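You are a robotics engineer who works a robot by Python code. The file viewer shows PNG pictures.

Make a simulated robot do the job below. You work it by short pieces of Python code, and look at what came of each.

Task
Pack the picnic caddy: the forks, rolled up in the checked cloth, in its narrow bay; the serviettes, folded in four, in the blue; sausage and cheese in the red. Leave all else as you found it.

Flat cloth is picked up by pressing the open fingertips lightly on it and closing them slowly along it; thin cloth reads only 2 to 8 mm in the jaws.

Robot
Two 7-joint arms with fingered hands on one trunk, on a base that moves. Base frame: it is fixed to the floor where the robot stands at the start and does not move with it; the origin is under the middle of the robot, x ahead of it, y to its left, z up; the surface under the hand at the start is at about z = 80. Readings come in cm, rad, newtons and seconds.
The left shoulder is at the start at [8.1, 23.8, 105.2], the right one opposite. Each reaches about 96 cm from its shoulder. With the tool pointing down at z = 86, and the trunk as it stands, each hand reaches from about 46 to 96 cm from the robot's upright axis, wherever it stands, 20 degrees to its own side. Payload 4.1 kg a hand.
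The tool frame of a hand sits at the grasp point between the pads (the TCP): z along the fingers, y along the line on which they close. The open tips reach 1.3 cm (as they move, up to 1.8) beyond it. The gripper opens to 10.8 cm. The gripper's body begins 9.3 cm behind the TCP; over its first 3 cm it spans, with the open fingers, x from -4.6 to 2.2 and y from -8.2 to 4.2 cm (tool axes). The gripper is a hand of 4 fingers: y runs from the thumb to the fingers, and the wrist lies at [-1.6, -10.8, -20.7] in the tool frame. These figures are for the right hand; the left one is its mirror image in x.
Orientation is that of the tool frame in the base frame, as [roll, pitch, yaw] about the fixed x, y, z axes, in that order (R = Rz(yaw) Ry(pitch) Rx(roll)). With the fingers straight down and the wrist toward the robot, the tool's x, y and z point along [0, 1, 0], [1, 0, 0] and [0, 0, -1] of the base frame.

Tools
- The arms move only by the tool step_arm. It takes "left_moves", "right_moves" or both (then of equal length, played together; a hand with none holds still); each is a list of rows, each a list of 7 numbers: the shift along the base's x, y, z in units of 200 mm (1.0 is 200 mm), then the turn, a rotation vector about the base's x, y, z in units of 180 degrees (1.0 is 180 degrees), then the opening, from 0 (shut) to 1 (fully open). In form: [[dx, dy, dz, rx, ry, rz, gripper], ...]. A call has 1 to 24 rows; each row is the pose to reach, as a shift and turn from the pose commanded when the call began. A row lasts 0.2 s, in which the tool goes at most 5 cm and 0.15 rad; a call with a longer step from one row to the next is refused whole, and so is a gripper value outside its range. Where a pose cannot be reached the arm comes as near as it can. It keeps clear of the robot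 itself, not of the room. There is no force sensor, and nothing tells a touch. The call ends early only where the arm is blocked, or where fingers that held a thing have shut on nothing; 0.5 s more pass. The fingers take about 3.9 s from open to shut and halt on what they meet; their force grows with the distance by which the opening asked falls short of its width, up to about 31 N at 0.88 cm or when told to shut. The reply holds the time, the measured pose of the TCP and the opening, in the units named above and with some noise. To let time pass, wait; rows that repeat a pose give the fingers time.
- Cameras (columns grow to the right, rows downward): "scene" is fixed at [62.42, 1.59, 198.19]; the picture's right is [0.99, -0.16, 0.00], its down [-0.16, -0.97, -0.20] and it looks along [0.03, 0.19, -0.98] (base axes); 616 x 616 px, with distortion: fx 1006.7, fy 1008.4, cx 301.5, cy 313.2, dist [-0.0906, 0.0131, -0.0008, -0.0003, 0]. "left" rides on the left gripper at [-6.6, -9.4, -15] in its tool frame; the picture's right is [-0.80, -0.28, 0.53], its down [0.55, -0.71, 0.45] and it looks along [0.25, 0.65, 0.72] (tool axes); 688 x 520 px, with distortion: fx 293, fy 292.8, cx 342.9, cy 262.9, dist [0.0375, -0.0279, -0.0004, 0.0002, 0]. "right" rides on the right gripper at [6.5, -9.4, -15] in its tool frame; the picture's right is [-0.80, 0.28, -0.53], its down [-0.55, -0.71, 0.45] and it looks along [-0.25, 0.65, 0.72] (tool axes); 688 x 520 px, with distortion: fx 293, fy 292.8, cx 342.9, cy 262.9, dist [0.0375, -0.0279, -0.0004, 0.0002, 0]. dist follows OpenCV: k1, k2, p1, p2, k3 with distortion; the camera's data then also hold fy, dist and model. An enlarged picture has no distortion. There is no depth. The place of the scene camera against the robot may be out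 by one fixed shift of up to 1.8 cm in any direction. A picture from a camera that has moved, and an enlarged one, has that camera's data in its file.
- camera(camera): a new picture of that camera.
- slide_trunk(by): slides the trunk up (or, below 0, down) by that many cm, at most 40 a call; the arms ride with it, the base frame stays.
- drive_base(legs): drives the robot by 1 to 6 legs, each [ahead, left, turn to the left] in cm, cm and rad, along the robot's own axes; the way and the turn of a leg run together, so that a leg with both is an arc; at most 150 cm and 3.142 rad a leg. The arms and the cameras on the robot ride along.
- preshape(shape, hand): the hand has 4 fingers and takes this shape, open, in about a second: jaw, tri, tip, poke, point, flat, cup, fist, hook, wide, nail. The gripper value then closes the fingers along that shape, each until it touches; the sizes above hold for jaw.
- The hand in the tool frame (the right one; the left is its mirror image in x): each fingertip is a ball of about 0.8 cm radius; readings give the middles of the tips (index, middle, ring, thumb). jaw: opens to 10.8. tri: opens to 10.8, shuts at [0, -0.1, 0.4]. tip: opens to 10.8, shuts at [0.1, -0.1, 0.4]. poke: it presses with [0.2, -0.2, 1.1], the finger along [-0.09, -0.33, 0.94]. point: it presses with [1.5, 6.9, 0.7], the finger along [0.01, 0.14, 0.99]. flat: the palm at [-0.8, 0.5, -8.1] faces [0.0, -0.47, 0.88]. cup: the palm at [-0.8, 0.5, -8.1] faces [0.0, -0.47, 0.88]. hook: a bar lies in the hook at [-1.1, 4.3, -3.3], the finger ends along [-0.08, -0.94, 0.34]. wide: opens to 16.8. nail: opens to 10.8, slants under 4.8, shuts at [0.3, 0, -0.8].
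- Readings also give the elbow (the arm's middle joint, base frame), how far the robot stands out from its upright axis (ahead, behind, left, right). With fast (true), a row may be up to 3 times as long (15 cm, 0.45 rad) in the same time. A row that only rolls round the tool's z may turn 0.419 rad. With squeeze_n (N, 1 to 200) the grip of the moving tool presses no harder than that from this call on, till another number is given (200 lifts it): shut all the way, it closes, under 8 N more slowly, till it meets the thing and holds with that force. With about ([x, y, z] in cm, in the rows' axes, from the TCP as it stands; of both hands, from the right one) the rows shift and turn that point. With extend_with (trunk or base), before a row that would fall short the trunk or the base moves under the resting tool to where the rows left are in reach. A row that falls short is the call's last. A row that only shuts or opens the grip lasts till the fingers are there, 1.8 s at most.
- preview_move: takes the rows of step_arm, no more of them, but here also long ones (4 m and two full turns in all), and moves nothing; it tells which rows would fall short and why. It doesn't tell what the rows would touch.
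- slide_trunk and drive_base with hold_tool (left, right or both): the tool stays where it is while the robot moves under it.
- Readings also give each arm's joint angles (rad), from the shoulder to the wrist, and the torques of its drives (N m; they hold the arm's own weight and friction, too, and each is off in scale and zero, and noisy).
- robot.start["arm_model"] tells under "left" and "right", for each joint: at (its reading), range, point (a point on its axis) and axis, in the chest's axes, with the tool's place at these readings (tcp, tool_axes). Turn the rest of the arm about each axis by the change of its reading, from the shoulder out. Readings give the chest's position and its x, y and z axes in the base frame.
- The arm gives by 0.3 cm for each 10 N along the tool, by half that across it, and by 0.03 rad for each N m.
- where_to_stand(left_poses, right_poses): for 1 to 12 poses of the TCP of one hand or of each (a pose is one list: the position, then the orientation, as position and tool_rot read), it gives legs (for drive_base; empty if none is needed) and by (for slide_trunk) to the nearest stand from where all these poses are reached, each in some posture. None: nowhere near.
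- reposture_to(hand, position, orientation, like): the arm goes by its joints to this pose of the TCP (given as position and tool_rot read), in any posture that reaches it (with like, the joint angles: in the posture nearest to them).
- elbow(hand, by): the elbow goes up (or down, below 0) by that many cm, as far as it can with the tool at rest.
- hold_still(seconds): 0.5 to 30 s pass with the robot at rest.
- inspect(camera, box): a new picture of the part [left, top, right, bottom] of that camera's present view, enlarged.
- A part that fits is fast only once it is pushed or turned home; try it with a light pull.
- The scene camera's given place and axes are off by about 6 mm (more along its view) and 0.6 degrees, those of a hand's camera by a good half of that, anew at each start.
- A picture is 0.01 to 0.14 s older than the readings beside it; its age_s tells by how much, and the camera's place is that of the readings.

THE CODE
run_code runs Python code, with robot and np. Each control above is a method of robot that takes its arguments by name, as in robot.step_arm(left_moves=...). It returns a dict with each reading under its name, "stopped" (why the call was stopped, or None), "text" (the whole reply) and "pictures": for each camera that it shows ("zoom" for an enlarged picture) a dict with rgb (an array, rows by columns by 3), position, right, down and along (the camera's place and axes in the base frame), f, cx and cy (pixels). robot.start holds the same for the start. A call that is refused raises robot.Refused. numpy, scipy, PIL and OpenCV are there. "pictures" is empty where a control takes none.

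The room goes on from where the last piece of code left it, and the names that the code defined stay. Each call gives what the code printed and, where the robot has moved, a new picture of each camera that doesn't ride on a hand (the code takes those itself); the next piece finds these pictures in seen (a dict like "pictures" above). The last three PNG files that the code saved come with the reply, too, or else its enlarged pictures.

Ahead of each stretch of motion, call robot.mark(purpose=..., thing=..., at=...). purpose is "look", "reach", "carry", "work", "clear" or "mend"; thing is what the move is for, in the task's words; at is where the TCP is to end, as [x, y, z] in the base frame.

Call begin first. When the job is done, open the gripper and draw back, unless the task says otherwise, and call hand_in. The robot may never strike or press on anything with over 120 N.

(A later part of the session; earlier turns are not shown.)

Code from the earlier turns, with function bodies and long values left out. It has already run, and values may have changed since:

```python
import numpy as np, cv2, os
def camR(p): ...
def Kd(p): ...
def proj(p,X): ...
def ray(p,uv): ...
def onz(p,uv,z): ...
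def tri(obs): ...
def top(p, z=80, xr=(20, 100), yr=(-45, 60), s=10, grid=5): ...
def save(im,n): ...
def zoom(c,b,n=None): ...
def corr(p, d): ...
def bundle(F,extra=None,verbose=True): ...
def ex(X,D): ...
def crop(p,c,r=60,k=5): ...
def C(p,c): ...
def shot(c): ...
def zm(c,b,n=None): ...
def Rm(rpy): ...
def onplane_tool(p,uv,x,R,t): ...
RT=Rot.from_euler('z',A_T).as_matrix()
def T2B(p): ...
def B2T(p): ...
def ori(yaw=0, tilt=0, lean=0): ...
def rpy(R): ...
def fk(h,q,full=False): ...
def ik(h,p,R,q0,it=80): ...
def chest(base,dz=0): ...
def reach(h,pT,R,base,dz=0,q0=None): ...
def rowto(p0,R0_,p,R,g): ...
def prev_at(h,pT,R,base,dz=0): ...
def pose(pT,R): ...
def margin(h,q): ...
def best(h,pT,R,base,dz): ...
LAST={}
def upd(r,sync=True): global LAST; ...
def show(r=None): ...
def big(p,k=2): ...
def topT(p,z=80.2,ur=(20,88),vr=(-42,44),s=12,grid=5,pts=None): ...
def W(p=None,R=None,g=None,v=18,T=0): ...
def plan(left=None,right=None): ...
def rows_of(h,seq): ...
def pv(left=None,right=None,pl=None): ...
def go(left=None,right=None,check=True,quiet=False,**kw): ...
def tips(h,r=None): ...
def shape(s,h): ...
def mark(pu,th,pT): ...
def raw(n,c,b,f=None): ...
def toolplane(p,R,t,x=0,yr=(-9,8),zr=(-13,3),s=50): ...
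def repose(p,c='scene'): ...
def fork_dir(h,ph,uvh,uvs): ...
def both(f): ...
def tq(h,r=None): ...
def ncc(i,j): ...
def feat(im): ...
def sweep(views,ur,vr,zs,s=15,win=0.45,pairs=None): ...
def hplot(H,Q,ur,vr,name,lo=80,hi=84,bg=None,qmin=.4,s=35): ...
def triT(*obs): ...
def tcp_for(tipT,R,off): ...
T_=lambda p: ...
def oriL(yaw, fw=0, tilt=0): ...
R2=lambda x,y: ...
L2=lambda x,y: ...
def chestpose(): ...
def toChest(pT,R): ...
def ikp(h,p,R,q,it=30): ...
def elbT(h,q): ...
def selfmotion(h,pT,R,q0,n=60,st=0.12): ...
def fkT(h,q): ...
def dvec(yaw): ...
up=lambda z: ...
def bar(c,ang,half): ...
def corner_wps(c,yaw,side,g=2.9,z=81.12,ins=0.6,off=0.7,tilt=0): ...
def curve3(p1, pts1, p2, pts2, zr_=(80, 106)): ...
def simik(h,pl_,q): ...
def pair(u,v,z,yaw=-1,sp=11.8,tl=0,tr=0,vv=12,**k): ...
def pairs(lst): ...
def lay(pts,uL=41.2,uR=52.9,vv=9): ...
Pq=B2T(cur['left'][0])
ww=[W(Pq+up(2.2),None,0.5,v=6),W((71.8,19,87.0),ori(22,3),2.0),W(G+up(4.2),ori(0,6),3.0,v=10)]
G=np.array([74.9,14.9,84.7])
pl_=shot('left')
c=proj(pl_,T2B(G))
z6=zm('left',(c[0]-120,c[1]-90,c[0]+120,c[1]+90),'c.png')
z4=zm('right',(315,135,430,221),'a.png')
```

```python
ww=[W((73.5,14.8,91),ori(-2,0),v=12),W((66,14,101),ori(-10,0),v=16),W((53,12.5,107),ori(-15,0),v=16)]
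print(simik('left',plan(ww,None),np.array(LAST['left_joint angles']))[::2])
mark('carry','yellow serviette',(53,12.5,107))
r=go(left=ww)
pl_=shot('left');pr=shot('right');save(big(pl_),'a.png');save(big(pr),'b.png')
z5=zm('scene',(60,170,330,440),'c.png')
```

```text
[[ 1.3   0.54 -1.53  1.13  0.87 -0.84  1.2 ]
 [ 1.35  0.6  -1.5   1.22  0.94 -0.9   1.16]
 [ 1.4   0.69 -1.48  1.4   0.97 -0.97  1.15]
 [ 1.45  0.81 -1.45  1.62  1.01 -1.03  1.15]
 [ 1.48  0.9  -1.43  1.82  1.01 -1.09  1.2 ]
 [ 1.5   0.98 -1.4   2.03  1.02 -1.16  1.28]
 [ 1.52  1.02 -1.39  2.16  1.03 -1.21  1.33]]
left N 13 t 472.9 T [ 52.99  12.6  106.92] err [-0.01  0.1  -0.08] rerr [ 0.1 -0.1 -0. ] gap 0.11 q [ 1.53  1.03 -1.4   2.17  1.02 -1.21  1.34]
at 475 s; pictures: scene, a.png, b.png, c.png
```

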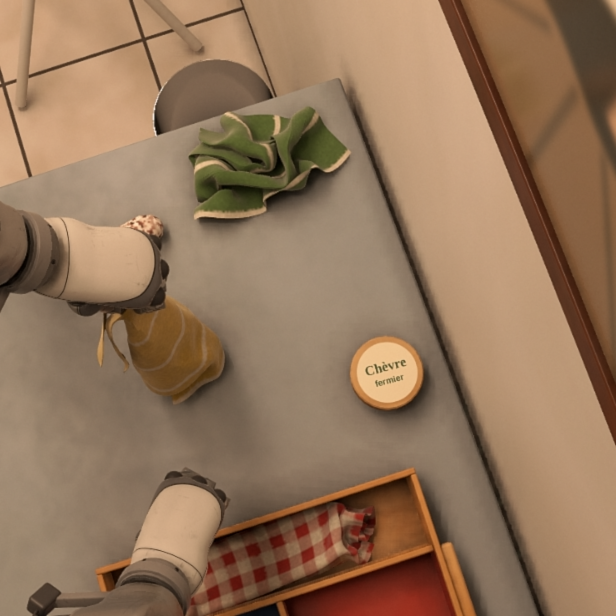

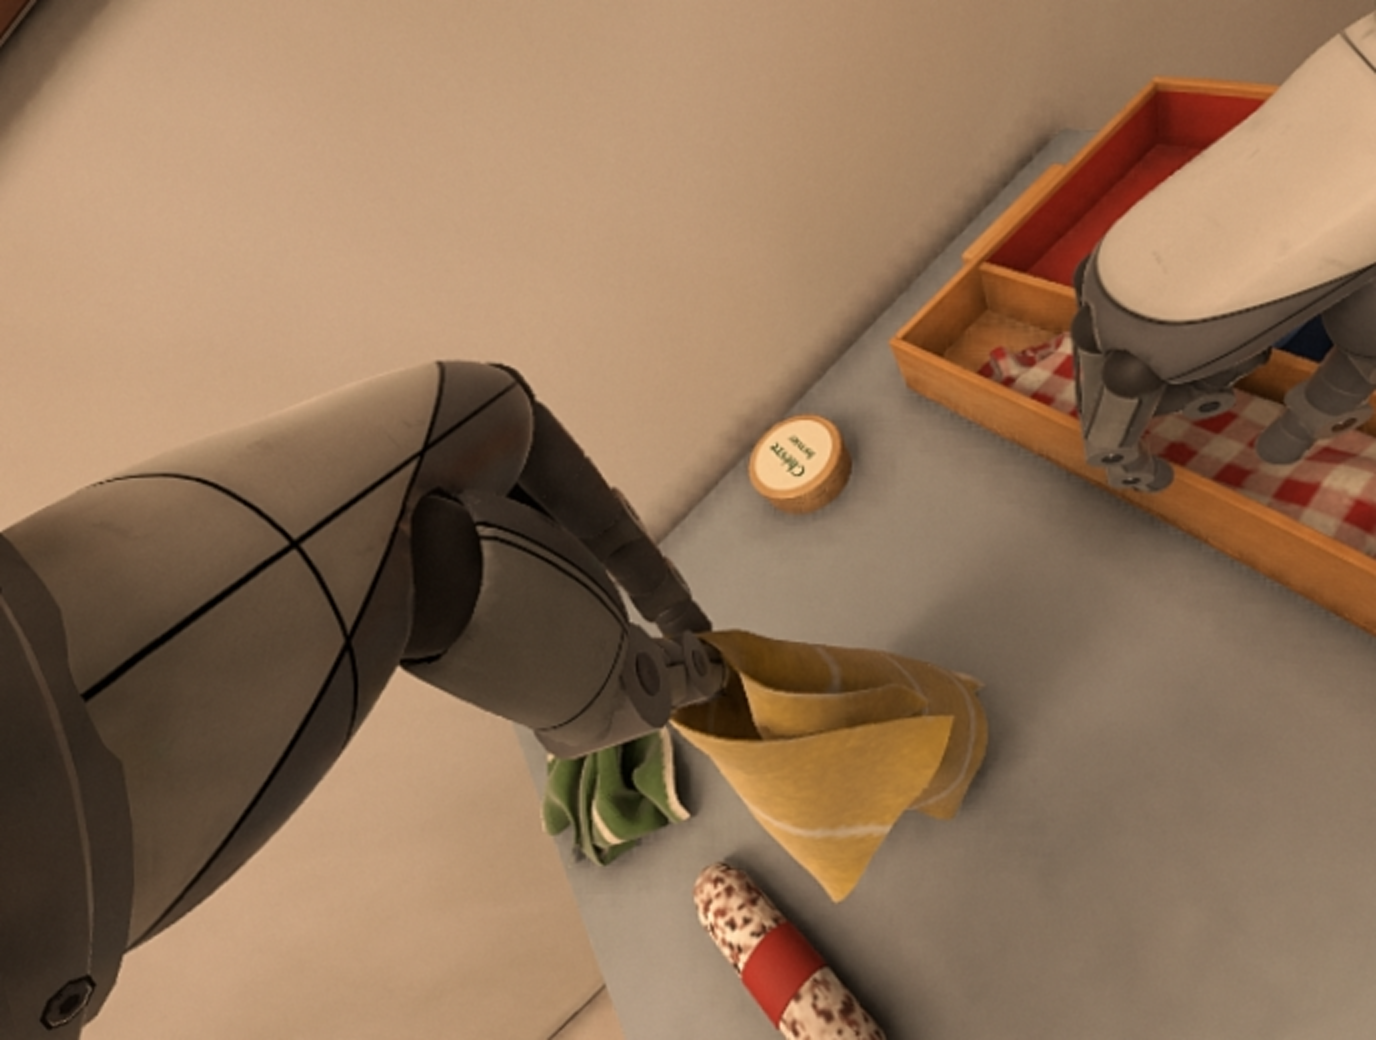

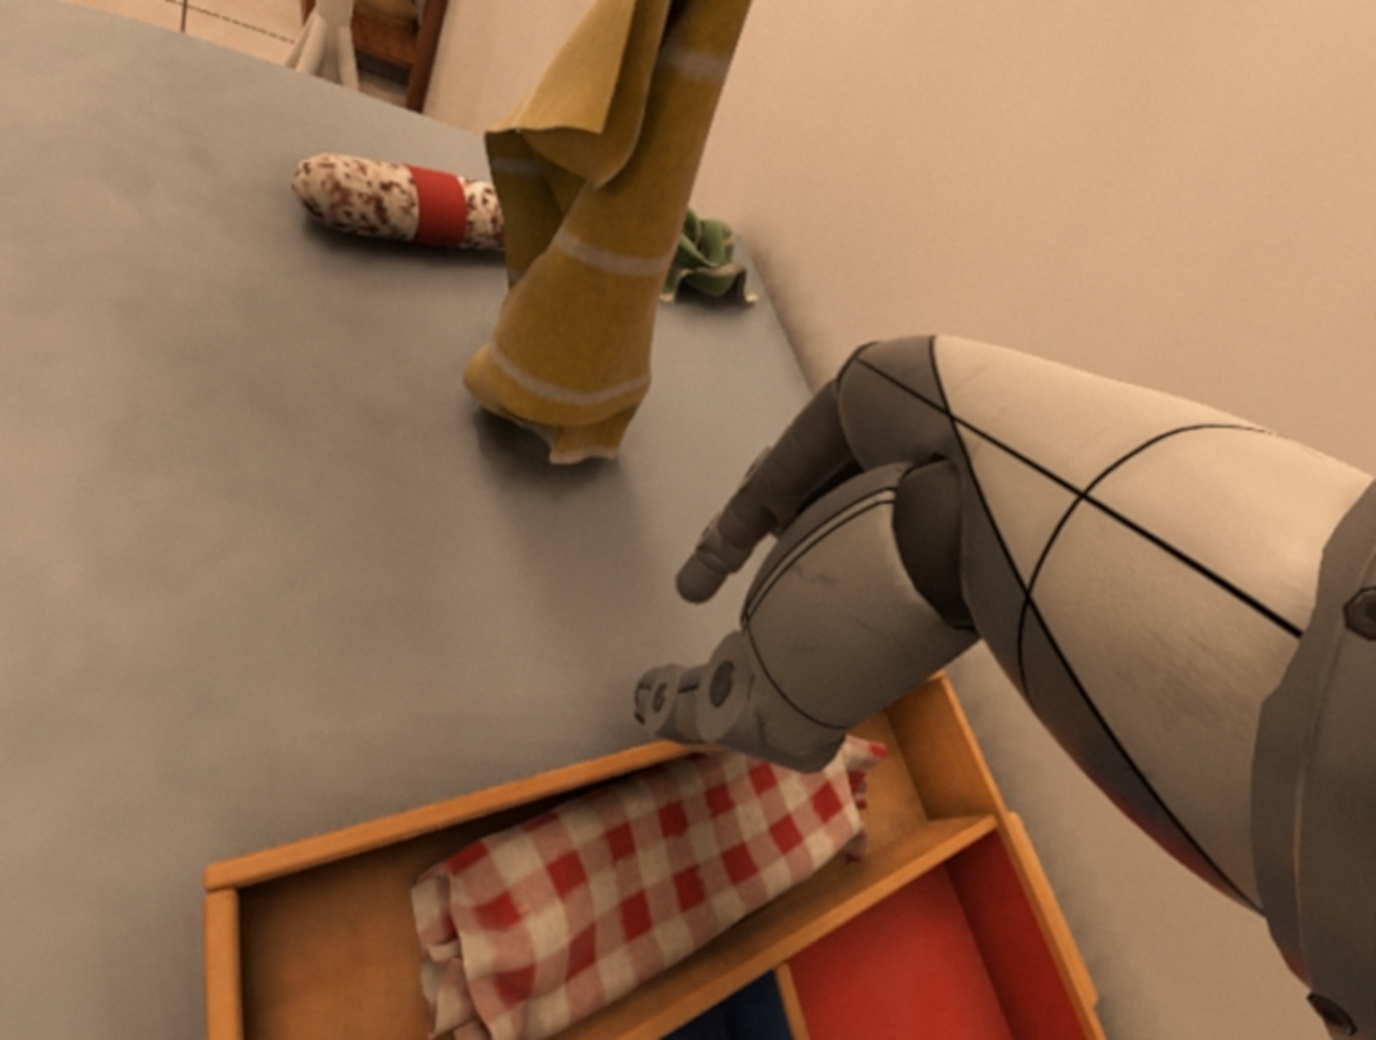

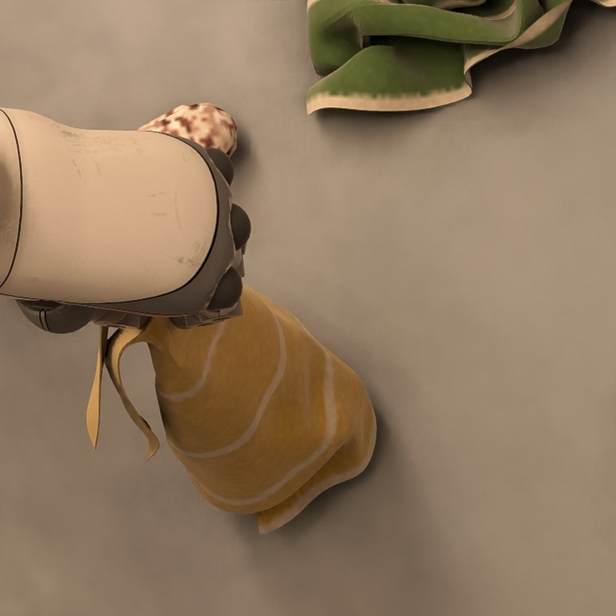

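```python
za=zm('left',(330,290,510,425),'a.png')
zb=zm('right',(210,0,390,135),'b.png')
zc=zm('scene',(80,290,180,390),'c.png')
```

```text
at 475 s; pictures: a.png, b.png, c.png
```

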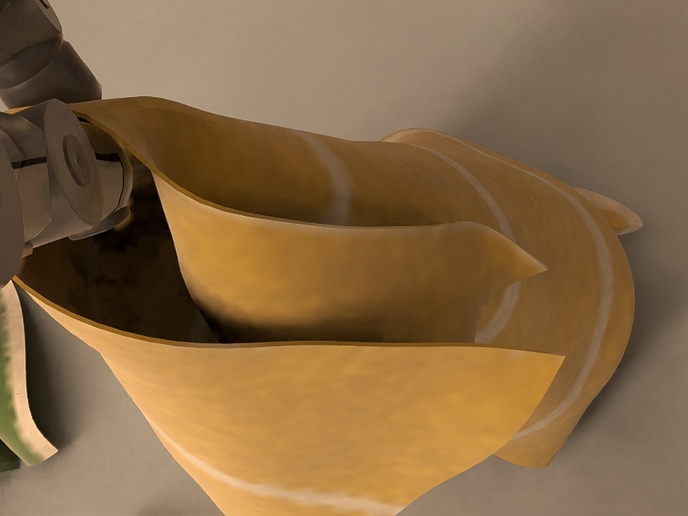

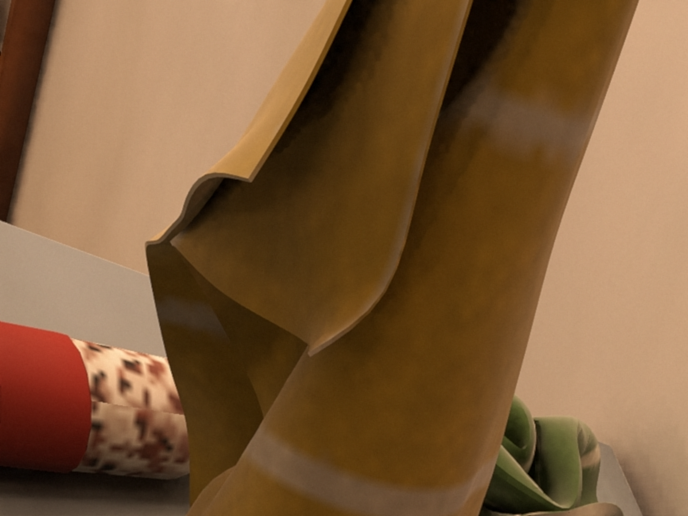

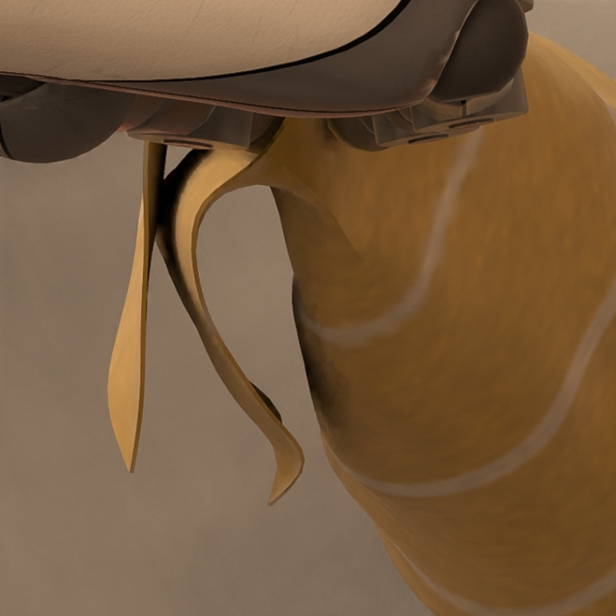

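```python
print('A',triT((za,(565,356)),(zb,(250,181)),(zc,(132,472))))
print('B',triT((za,(547,269)),(zb,(309,355)),(zc,(271,505))))
print('A top edge',curve3(za,[(520,350),(450,344),(350,344),(250,347),(150,340)],zb,[(250,181),(290,120),(325,55),(350,0),(380,-70)],(90,110)))
print('A low edge',curve3(za,[(545,390),(520,430),(490,458),(440,485)],zb,[(250,181),(220,175),(200,182),(185,205),(170,232),(147,245)],(90,110)))
print('B top edge',curve3(za,[(510,242),(470,223),(400,226),(300,222),(200,200)],zb,[(309,355),(350,328),(385,288),(403,245),(425,160),(450,70),(472,0)],(90,110)))
show()
```

```text
A (array([47.34,  9.51, 99.44]), [0.05, 0.15, 0.1])
B (array([49.08,  8.64, 97.46]), [0.05, 0.15, 0.11])
A top edge [[ 47.63   9.92 100.65   0.23]
 [ 48.07  10.61 101.94   0.3 ]
 [ 48.87  11.75 102.78  16.13]
 [ 50.05  13.16 102.57  48.93]
 [ 51.47  14.62 102.42  89.47]]
A low edge [[47.29 10.18 99.12  0.62]
 [47.22 11.03 98.58  0.26]
 [47.35 11.85 98.01  0.29]
 [47.73 13.01 97.32  0.16]]
B top edge [[ 49.59   8.75  98.67   0.24]
 [ 49.46   9.   101.25   0.15]
 [ 49.53   9.81 103.14   3.61]
 [ 50.83  11.03 102.99  42.48]
 [ 52.45  12.17 102.99  97.09]]
t 472.9 stopped None base [-10.26, 1.27, 0.178] chest z 120.73
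left T [ 52.99  12.6  106.92] rot [3.14, -0.002, 1.477] gap 0.11 q [ 1.53  1.03 -1.4   2.17  1.02 -1.21  1.34] elbow [ 30.  49. 129.]
right T [50.04 -6.94 94.  ] rot [3.14, -0.002, 2.618] gap 2.64 q [ 1.09  1.02 -1.21  2.14  1.01 -0.92  0.59] elbow [ 27. -46. 116.]
at 475 s; pictures: none, as the robot has not moved
```

```python
def frame(y,zdir):
    y=np.array(y,float);y/=np.linalg.norm(y);z=np.array(zdir,float);z-=y*(y@z);z/=np.linalg.norm(z)
    return RT@np.column_stack([np.cross(y,z),y,z])
print((frame((1,0,0),(0,0,-1))-ori(0)).round(3).max())
A=np.array([47.34,9.51,99.44]);nrm=np.array([0.975,-0.14,-0.15]);nrm/=np.linalg.norm(nrm)
bis=np.array([0.17,0.93,0.27]);bis-=nrm*(nrm@bis);bis/=np.linalg.norm(bis)
Rg=frame(nrm,(0,np.sin(np.radians(55)),-np.cos(np.radians(55))));zt=RT.T@Rg[:,2]
Cp=A+1.5*bis;G=Cp-0.35*zt-0.3*nrm
H=G-3.6*bis
print(G,H,zt)
ww=[W(H+np.array([0,-4,0]),Rg,1.6,v=14),W(H,v=7)]
print(pv(right=ww+[W(G)])[2][:150])
print(simik('right',plan(None,ww),np.array(LAST['right_joint angles']))[::2])
```

```text
0.0
[ 47.3   10.68 100.1 ] [46.66  7.28 99.11] [ 0.03  0.82 -0.58]
every row is in reach
right fingertips at the last pose, as now bent (base frame): [[46.9, 18.9, 99.6], [44.9, 13.9, 102.4], [44.5, 12.1, 101.5], [42.
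[[ 1.08  1.01 -1.19  2.13  1.01 -0.91  0.64]
 [ 1.02  1.01 -1.14  2.15  0.98 -0.9   0.83]
 [ 0.93  1.   -1.06  2.18  0.9  -0.89  1.08]
 [ 0.82  0.96 -0.97  2.22  0.79 -0.91  1.38]
 [ 0.72  0.89 -0.89  2.26  0.65 -0.97  1.65]
 [ 0.65  0.79 -0.85  2.29  0.53 -1.05  1.85]
 [ 0.62  0.72 -0.84  2.29  0.45 -1.11  1.96]
 [ 0.65  0.65 -0.87  2.27  0.4  -1.15  1.98]
 [ 0.67  0.6  -0.9   2.25  0.37 -1.18  2.  ]]
at 475 s; pictures: scene
```

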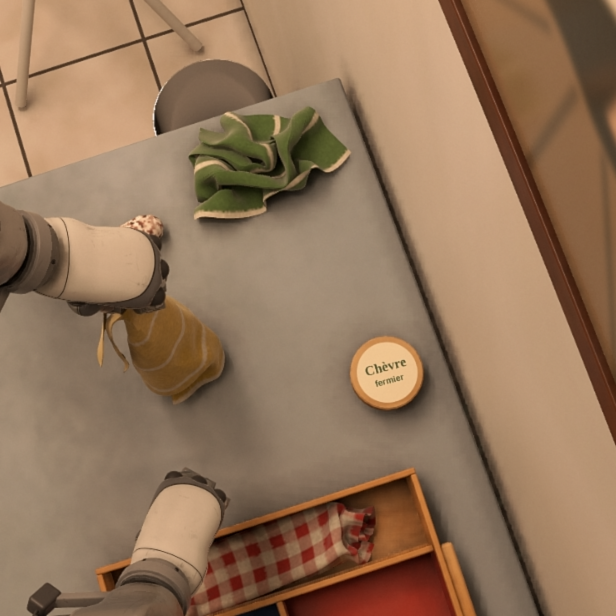

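```python
mark('reach','yellow serviette corner',G)
r=go(right=ww);print(tips('right'))
pr=shot('right');c=proj(pr,T2B(A))
zb=zm('right',(c[0]-80,c[1]-60,c[0]+80,c[1]+60),'b.png')
za=zm('left',(400,290,560,410),'a.png')
zc=zm('scene',(70,310,170,410),'c.png')
print(proj(zb,T2B(A)),proj(za,T2B(A)),proj(zc,T2B(A)))
```

```text
right N 17 t 478.5 T [46.62  7.34 99.17] err [-0.05  0.06  0.06] rerr [-0.3 -0.   0.1] gap 1.75 q [ 0.66  0.59 -0.89  2.26  0.38 -1.2   1.98]
[[ 48.3    7.56  98.7 ]
 [ 45.91   2.77 101.46]
 [ 45.08   1.14 100.58]
 [ 44.97   7.83  99.22]]
[346.67 261.25] [340.09 401.6 ] [188.05 348.35]
at 479 s; pictures: scene, b.png, a.png, c.png
```

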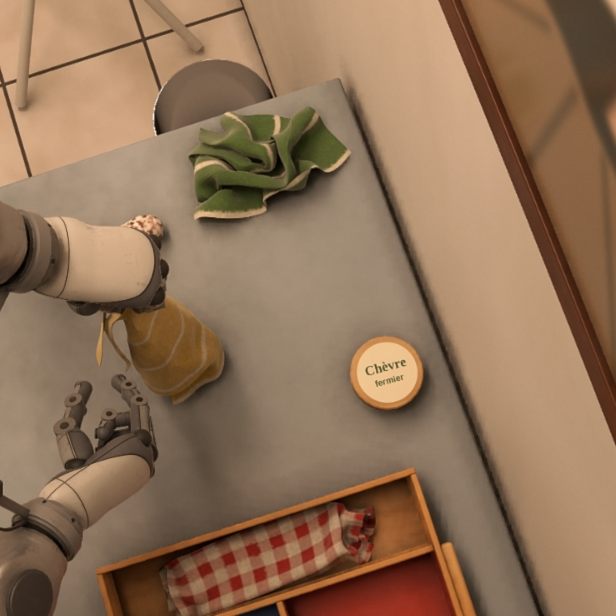

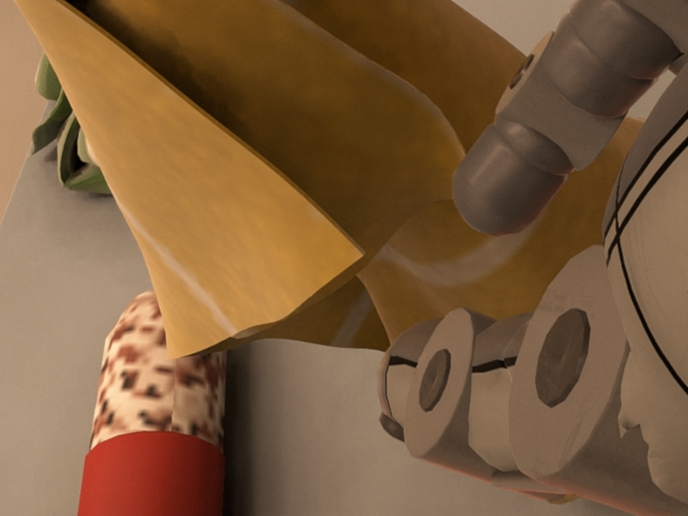

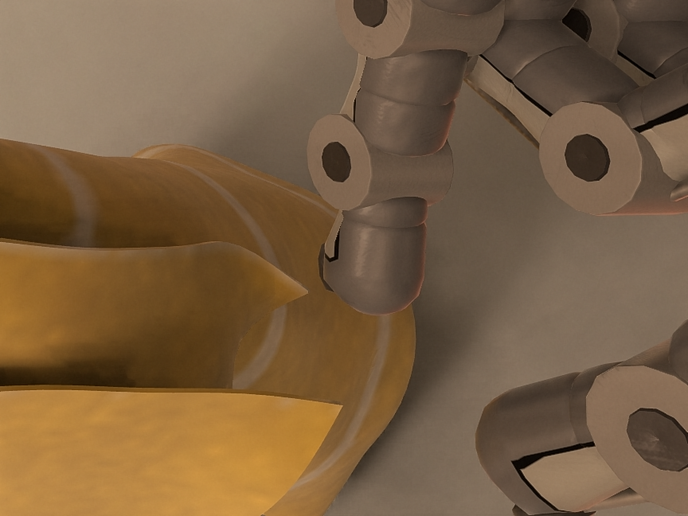

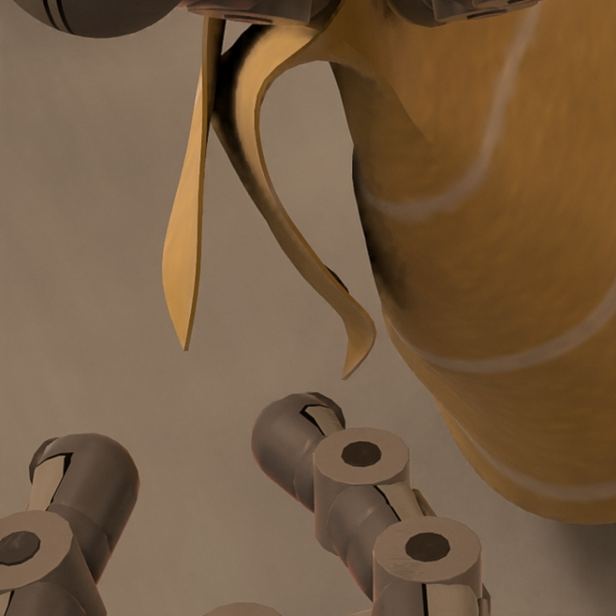

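```python
A2,e=triT((za,(342,405)),(zb,(364,255)),(zc,(187,350)));print(A2,e)
G2=A2+1.5*bis-0.35*zt-0.25*nrm
r=go(right=[W(G2,v=5),W(G2+0.15*nrm,None,0.3,T=1.0),W(None,None,0,T=.5)]);print(tips('right'))
zb=zm('right',(c[0]-80,c[1]-60,c[0]+80,c[1]+60),'b.png')
za=zm('left',(380,290,540,410),'a.png')
zc=zm('scene',(70,310,170,410),'c.png')
```

```text
[47.37  9.45 99.32] [0.1, 0.19, 0.1]
right N 13 t 482.6 T [47.49 10.68 99.97] err [-0.04  0.09  0.02] rerr [-0.3 -0.   0.2] gap 0.25 q [ 0.72  0.52 -0.91  2.2   0.36 -1.23  2.  ]
[[ 48.04  11.01  99.9 ]
 [ 46.73   5.25 102.85]
 [ 46.19   3.65 101.92]
 [ 47.04  11.06 100.13]]
at 483 s; pictures: scene, b.png, a.png, c.png
```

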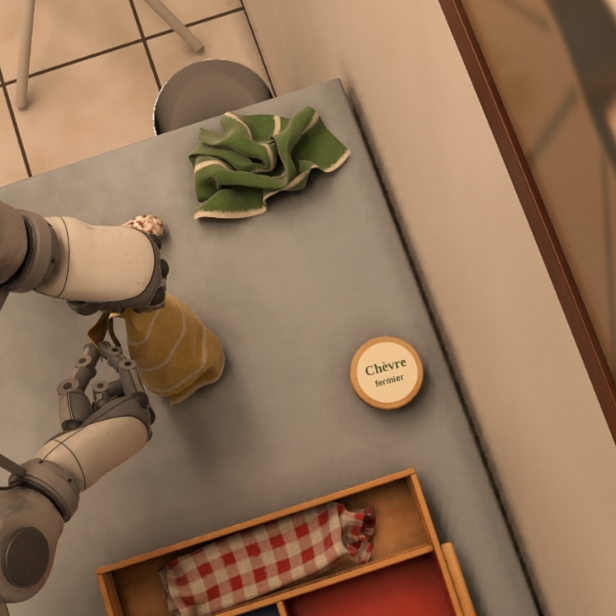

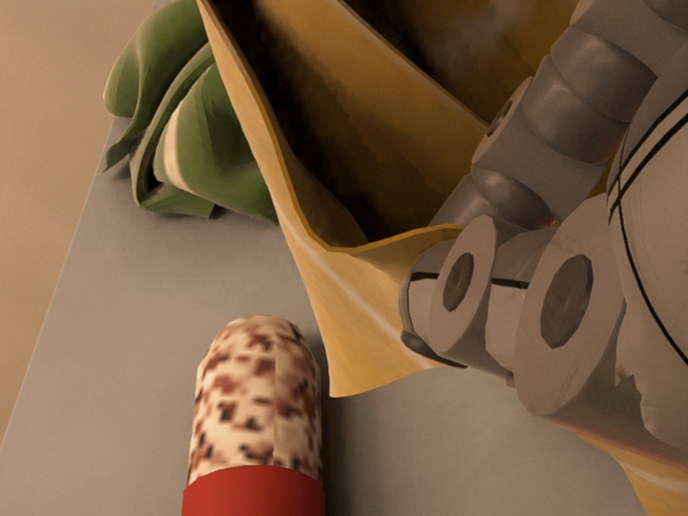

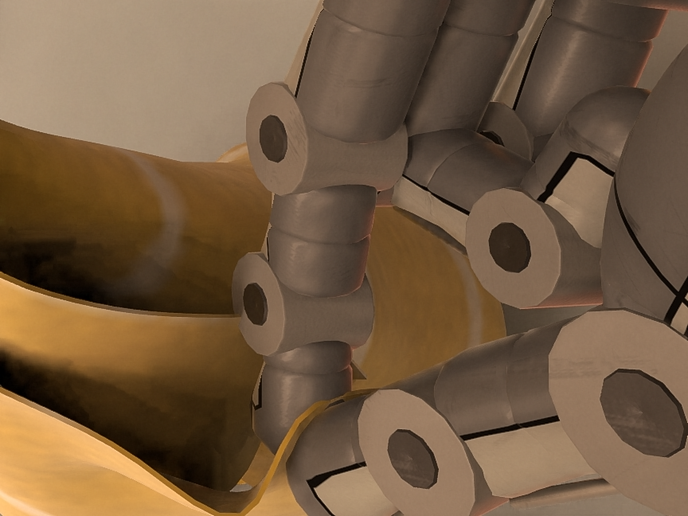

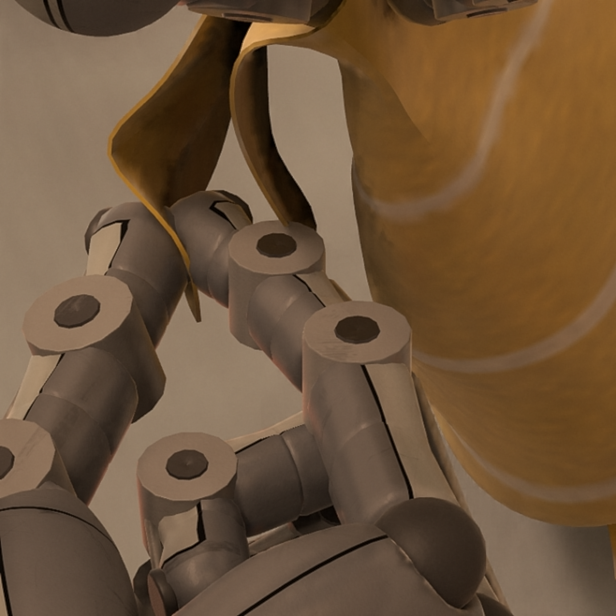

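```python
Rr=ori(20,0,-10)
Lw=[W((53,13,106.5),None,1.6,T=.8),W((52.5,18,107),None,2.2,v=12),W((50,22,97),ori(-40,0,20),2.2)]
Rw=[W((48,9.5,102),T=.8),W((49,6,106),ori(0,0,-42)),W((51,3,112),Rr)]
print(pv(Lw,Rw)[2][:100])
for h in ('left','right'): print(simik(h,plan(Lw,Rw),np.array(LAST[h+'_joint angles']))[::4])
```

```text
every row is in reach
left fingertips at the last pose, as now bent (base frame): [[45.9, 29.6, 96.7
[[ 1.52  1.02 -1.4   2.15  1.03 -1.2   1.33]
 [ 1.51  1.04 -1.4   2.16  1.02 -1.19  1.33]
 [ 1.44  1.21 -1.38  2.21  1.07 -1.04  1.17]
 [ 1.29  1.28 -1.4   2.05  1.58 -0.62  0.47]]
[[ 0.73  0.52 -0.91  2.19  0.37 -1.22  2.  ]
 [ 0.76  0.56 -0.87  2.22  0.43 -1.24  1.99]
 [ 1.04  0.75 -0.89  2.23  0.77 -1.29  1.65]
 [ 1.31  0.78 -0.95  2.11  1.06 -1.41  1.31]]
at 483 s; pictures: scene
```

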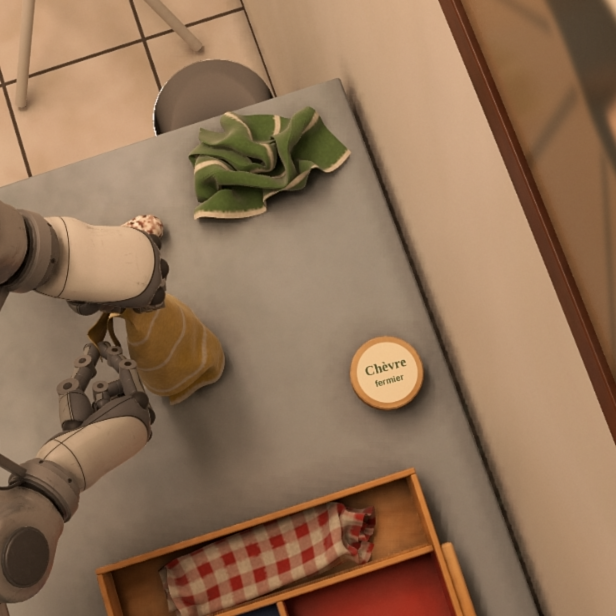

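```python
Lw[-1]=W((49,21,96),ori(-28,0,25),2.2)
mark('carry','yellow serviette',(51,3,112))
r=go(Lw,Rw)
pl_=shot('left');pr=shot('right');save(big(pl_),'a.png');save(big(pr),'b.png')
z5=zm('scene',(40,230,310,500),'c.png')
```

```text
left N 14 t 487.0 T [49.05 21.08 95.93] err [ 0.05  0.08 -0.07] rerr [-0.  -0.1  0. ] gap 2.15 q [ 1.19  1.31 -1.4   2.13  1.35 -0.52  0.8 ]
right N 14 t 487.0 T [ 51.03   3.13 112.03] err [0.03 0.13 0.03] rerr [ 0.1 -0.3 -0.1] gap 0.17 q [ 1.33  0.78 -0.95  2.12  1.08 -1.45  1.27]
at 488 s; pictures: scene, a.png, b.png, c.png
```

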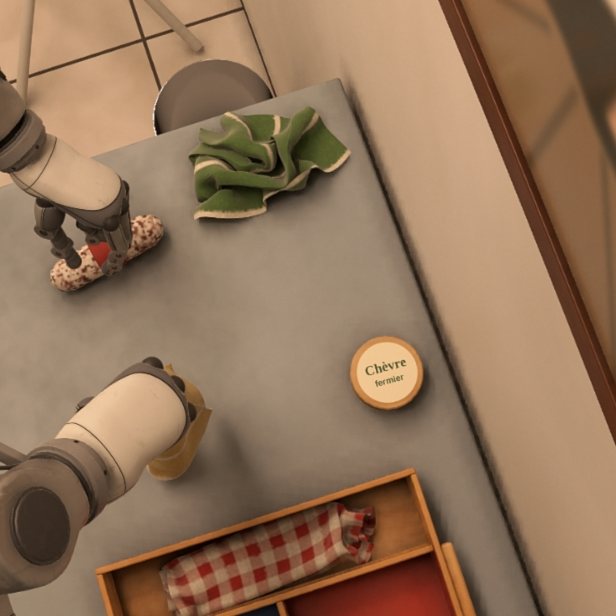

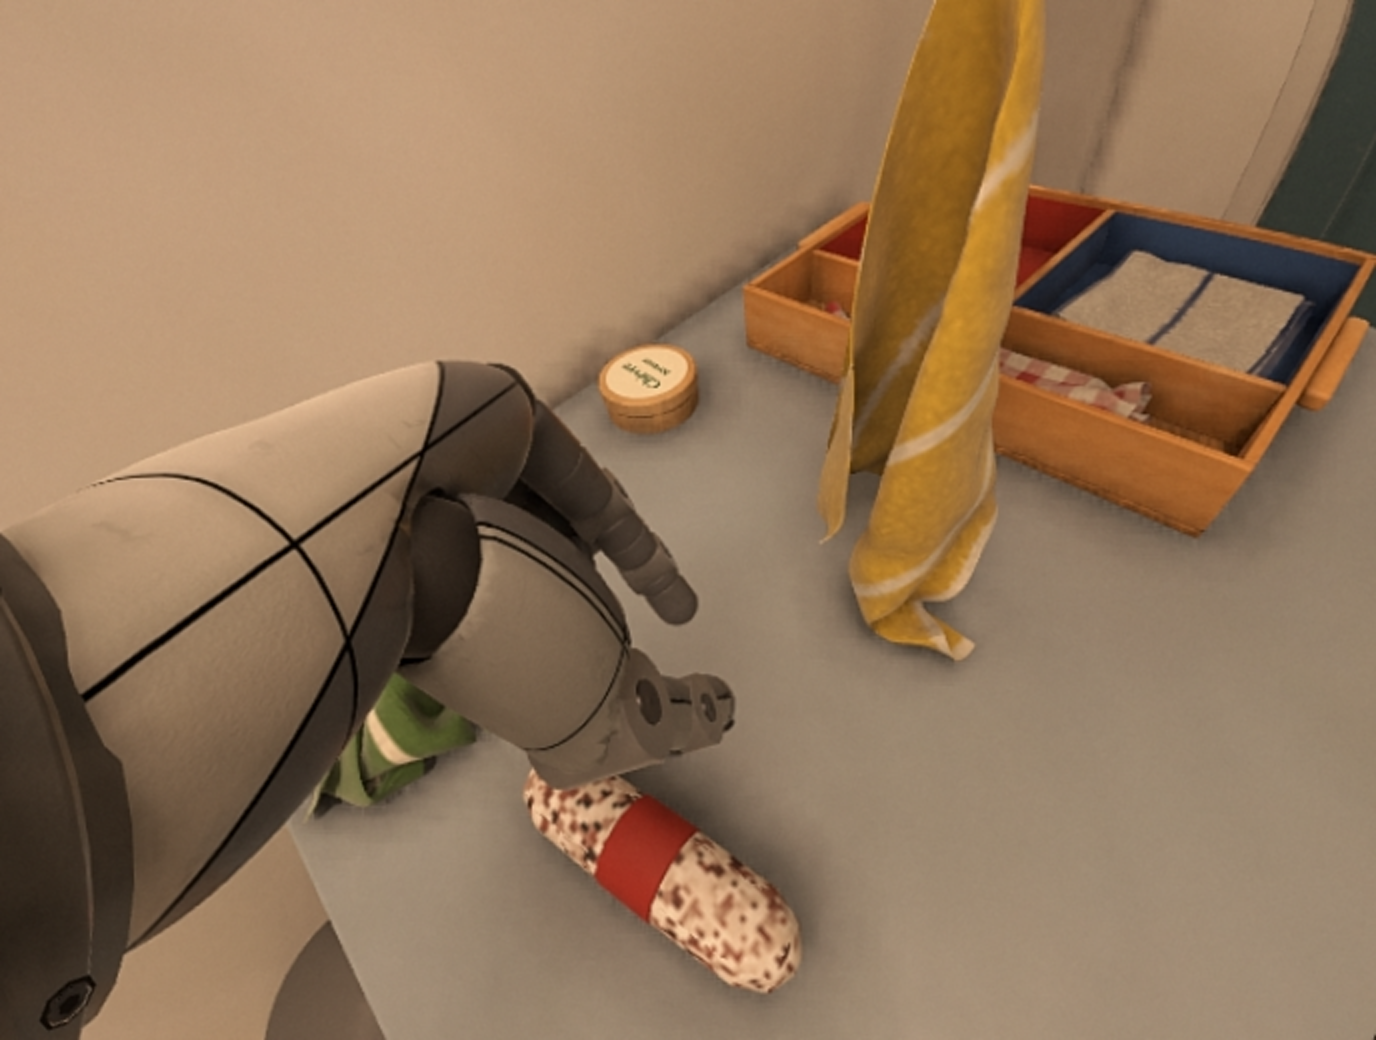

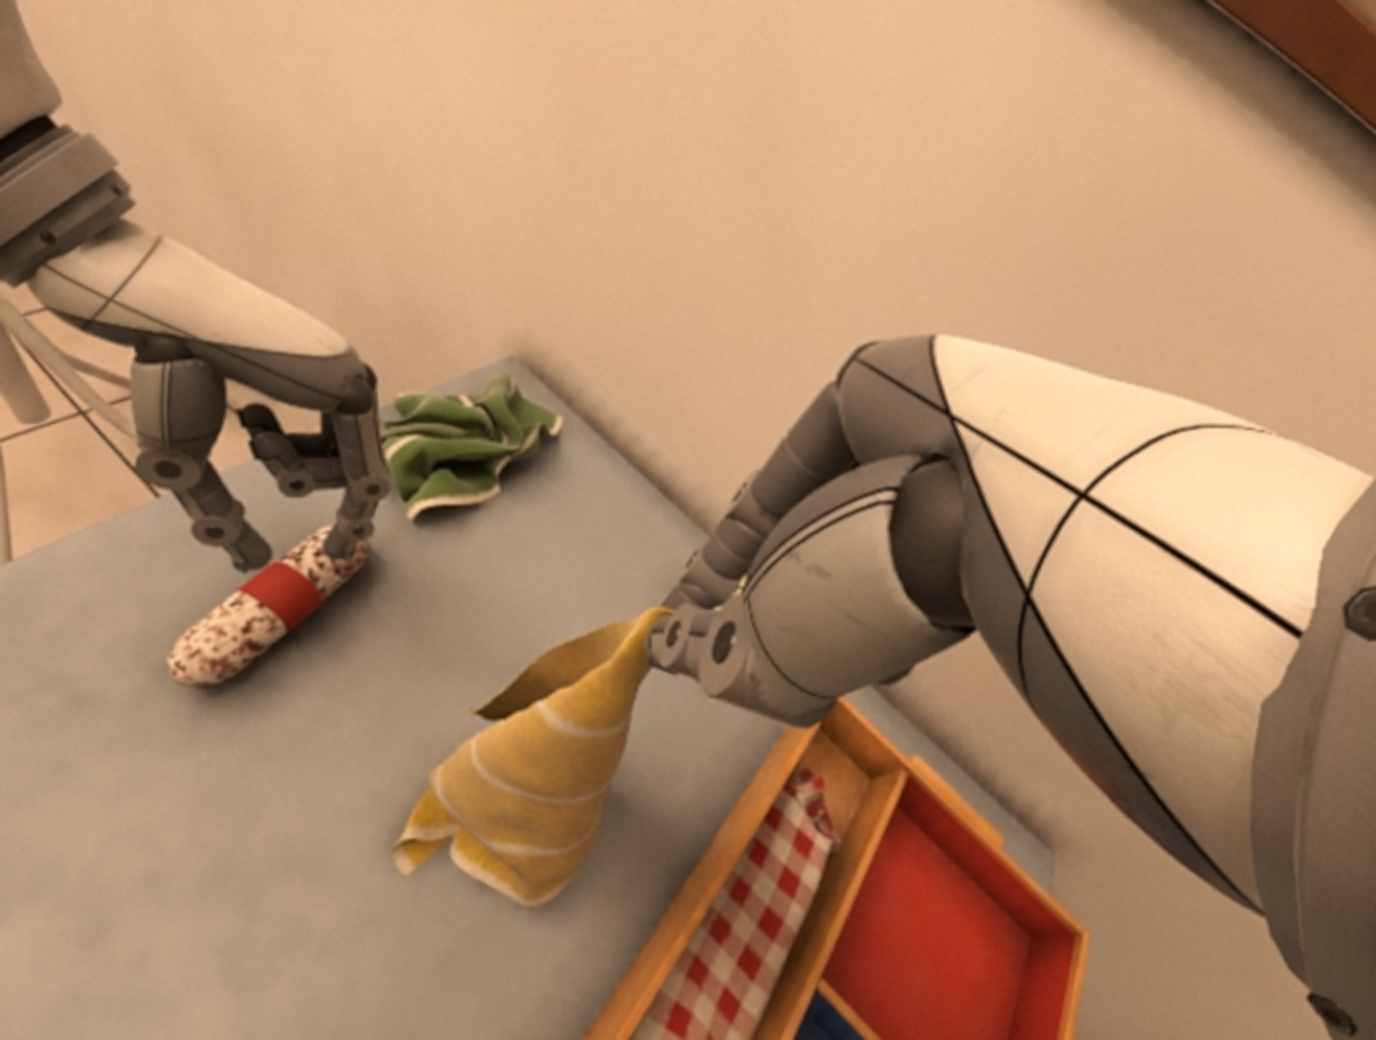

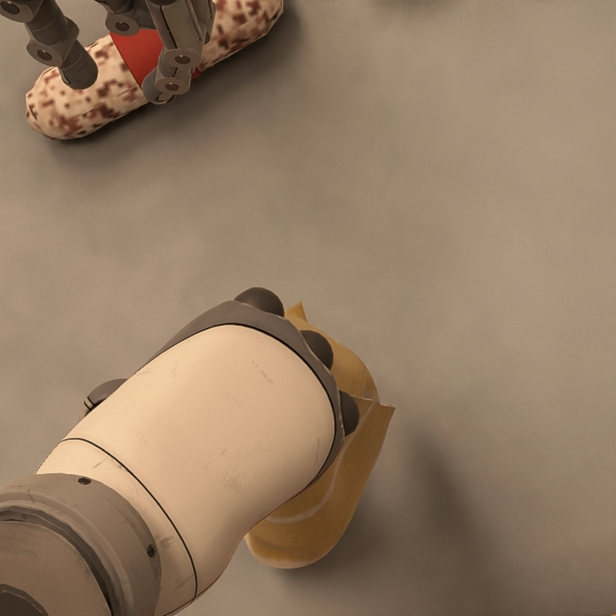

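```python
za=zm('left',(350,175,490,280),'a.png')
zb=zm('right',(205,290,335,388),'b.png')
zc=zm('scene',(130,340,230,440),'c.png')
```

```text
at 488 s; pictures: a.png, b.png, c.png
```

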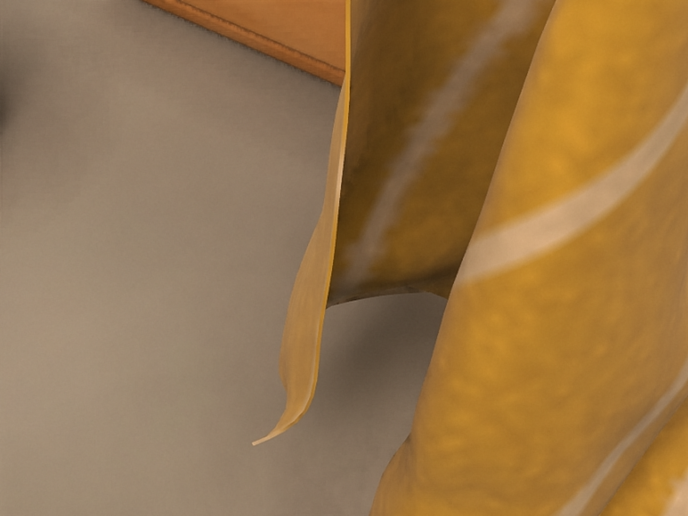

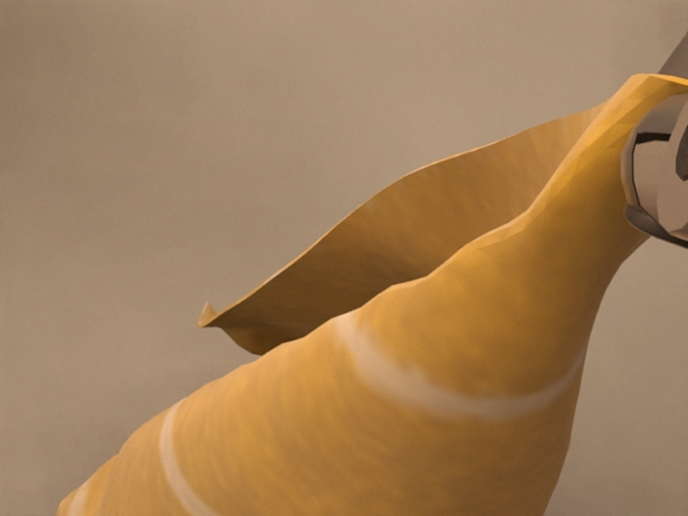

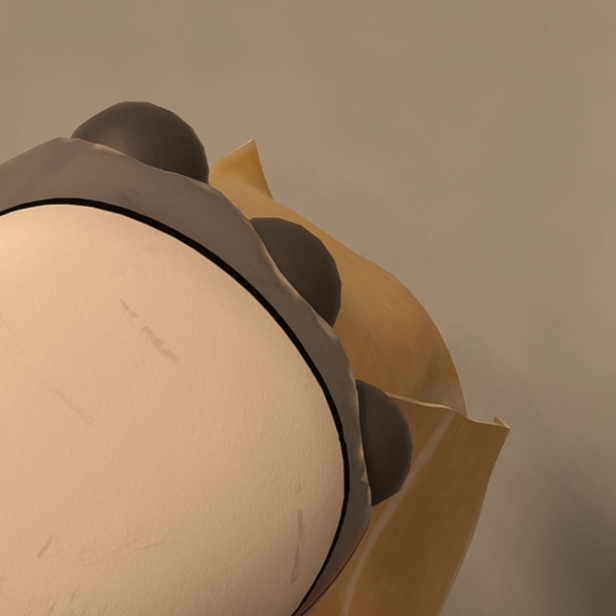

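```python
print('B',triT((za,(253,444)),(zb,(207,303)),(zc,(253,140))))
print('edge up',curve3(za,[(290,428),(310,403),(318,360),(324,310),(333,250),(342,170),(347,60)],zb,[(207,303),(200,326),(215,315),(270,277),(330,230),(400,178),(480,147),(540,124),(600,106)],(84,112)))
print('edge side',curve3(za,[(278,425),(286,395),(280,360),(288,310),(305,255),(325,200)],zc,[(253,140),(262,170),(272,197),(320,230),(380,270),(425,310),(455,365),(465,410)],(84,100)))
print('D',triT((shot('left'),(431,236)),(zc,(510,429))))
```

```text
B (array([53.33,  9.73, 87.59]), [0.11, 0.05, 0.07])
edge up [[52.84  9.29 88.11  0.12]
 [52.46  9.16 89.07  0.06]
 [52.31  9.19 90.51  0.44]
 [52.56  8.71 91.38  0.58]
 [52.61  8.46 92.76  0.12]
 [52.73  8.15 94.44  0.3 ]
 [53.02  7.79 96.51  0.29]]
edge side [[53.27  9.13 87.75  0.1 ]
 [53.32  8.81 88.41  0.3 ]
 [53.4   8.95 89.58  0.35]
 [53.49  8.6  90.72  0.46]
 [53.86  7.57 91.26  0.02]
 [55.58  4.45 89.64  0.49]]
D (array([55.24,  3.02, 85.64]), [0.85, 0.85])
at 488 s; pictures: none, as the robot has not moved
```

```python
print('cam',B2T(np.array(za['position'])))
print('flute',triT((za,(466,268)),(zb,(170,408))),triT((shot('left'),(488,102)),(zb,(338,320))))
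yw=30
Rg=ori(yw,0,58);zt=RT.T@Rg[:,2];nrm=dvec(yw)
Cp=np.array([53.2,8.35,88.65]);G=Cp-0.35*zt+0.15*nrm
ap=np.array([*dvec(yw+95)[:2],0.3]);ap/=np.linalg.norm(ap)
H=G+3.6*ap
ww=[W(H+3*ap+up(0.5),Rg,2.0,v=14),W(H,v=7)]
print(G,H);print(pv(left=ww+[W(G)])[2][:150])
print(simik('left',plan(ww+[W(G)],None),np.array(LAST['left_joint angles']))[::2])
```

```text
cam [ 41.05  25.79 112.21]
flute (array([49.92,  7.77, 93.09]), [0.31, 0.31]) (array([ 49.77,   5.69, 103.08]), [0.02, 0.02])
[53.18  8.68 88.84] [51.2  11.51 89.87]
every row is in reach
left fingertips at the last pose, as now bent (base frame): [[52.6, 18.4, 88.6], [47.6, 21.0, 90.7], [46.2, 22.0, 89.7], [49.6, 
[[ 1.15  1.3  -1.39  2.13  1.24 -0.49  0.93]
 [ 0.94  1.29 -1.26  2.17  0.84 -0.48  1.36]
 [ 0.65  1.18 -1.03  2.2   0.45 -0.59  1.75]
 [ 0.44  1.01 -0.88  2.21  0.16 -0.76  1.99]
 [ 0.33  0.83 -0.82  2.2  -0.04 -0.9   2.13]
 [ 0.3   0.72 -0.82  2.17 -0.15 -0.96  2.18]
 [ 0.33  0.66 -0.84  2.1  -0.17 -0.95  2.18]
 [ 0.38  0.56 -0.87  1.99 -0.2  -0.94  2.18]]
at 488 s; pictures: scene
```

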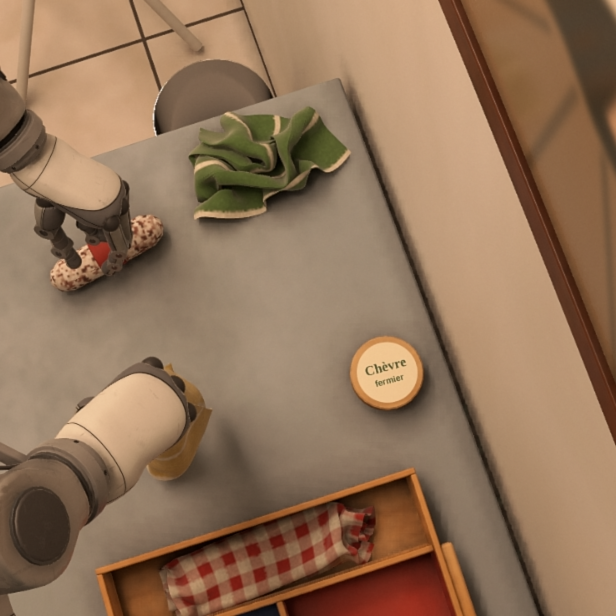

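```python
mark('reach','yellow serviette corner',G)
r=go(left=ww);print(tips('left'))
pl_=shot('left');c=proj(pl_,T2B(Cp))
za=zm('left',(c[0]-90,c[1]-60,c[0]+70,c[1]+60),'a.png')
zb=zm('right',(190,290,320,388),'b.png')
zc=zm('scene',(110,320,210,420),'c.png')
print(proj(za,T2B(Cp)),proj(zb,T2B(Cp)),proj(zc,T2B(Cp)))
```

```text
left N 14 t 492.0 T [51.23 11.54 89.83] err [ 0.02  0.03 -0.04] rerr [ 0.   0.1 -0. ] gap 1.99 q [ 0.32  0.62 -0.82  2.09 -0.18 -0.95  2.15]
[[52.85 12.11 89.61]
 [48.49 15.46 91.76]
 [47.26 16.78 90.72]
 [49.74 10.48 89.58]]
[391.66 262.06] [325.51 329.68] [387.69 325.99]
at 492 s; pictures: scene, a.png, b.png, c.png
```

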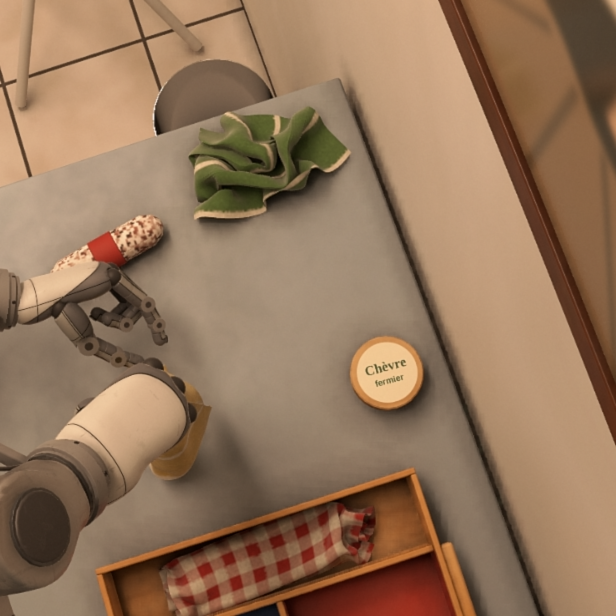

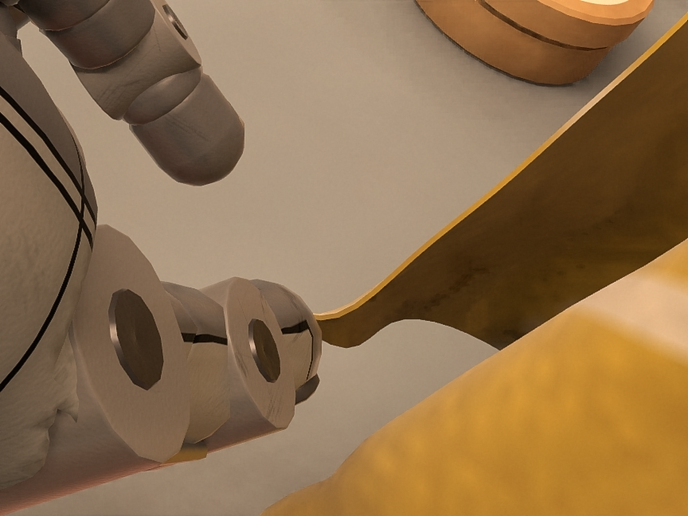

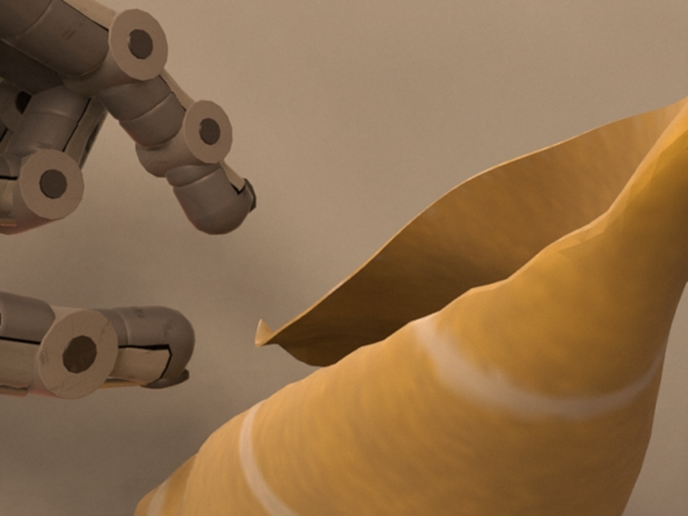

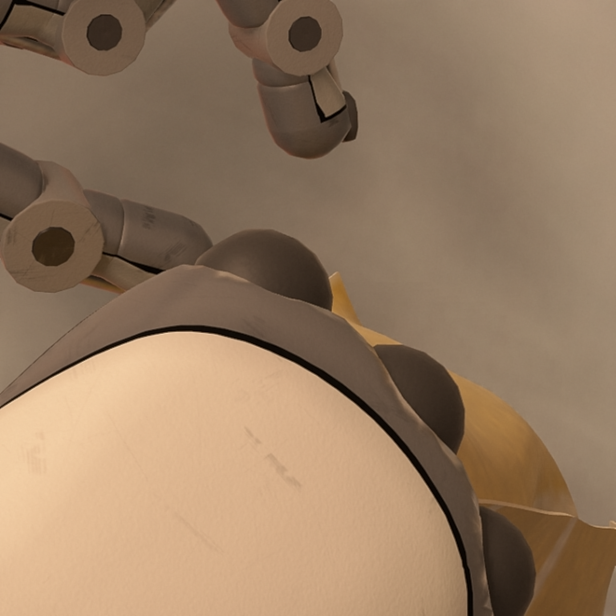

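```python
print('B',triT((zb,(260,320)),(zc,(337,271))))
print('edge up',curve3(za,[(318,317),(350,308),(380,285),(420,250),(480,198),(540,148)],zb,[(260,320),(256,346),(275,334),(330,293),(390,240),(450,190),(520,157),(600,128)],(84,112)))
print('edge side',curve3(za,[(330,343),(355,346),(385,325),(415,319),(450,327),(495,346)],zb,[(256,346),(275,344),(300,360),(325,366),(360,372),(400,390)],(84,100)))
```

```text
B (array([52.56,  9.77, 87.65]), [0.01, 0.01])
edge up [[51.94  9.27 88.11  0.19]
 [51.66  9.08 88.92  3.53]
 [51.53  9.01 89.79  0.23]
 [51.69  8.81 90.63  0.15]
 [51.09  8.93 92.55  0.31]
 [51.9   8.36 93.12  0.58]]
edge side [[53.12  8.29 86.28  0.11]
 [53.86  7.53 85.62  0.16]
 [53.    7.79 87.42  0.18]
 [53.33  7.29 87.51  0.14]
 [53.84  6.42 87.15  0.28]
 [53.51  5.74 87.54 19.29]]
at 492 s; pictures: none, as the robot has not moved
```

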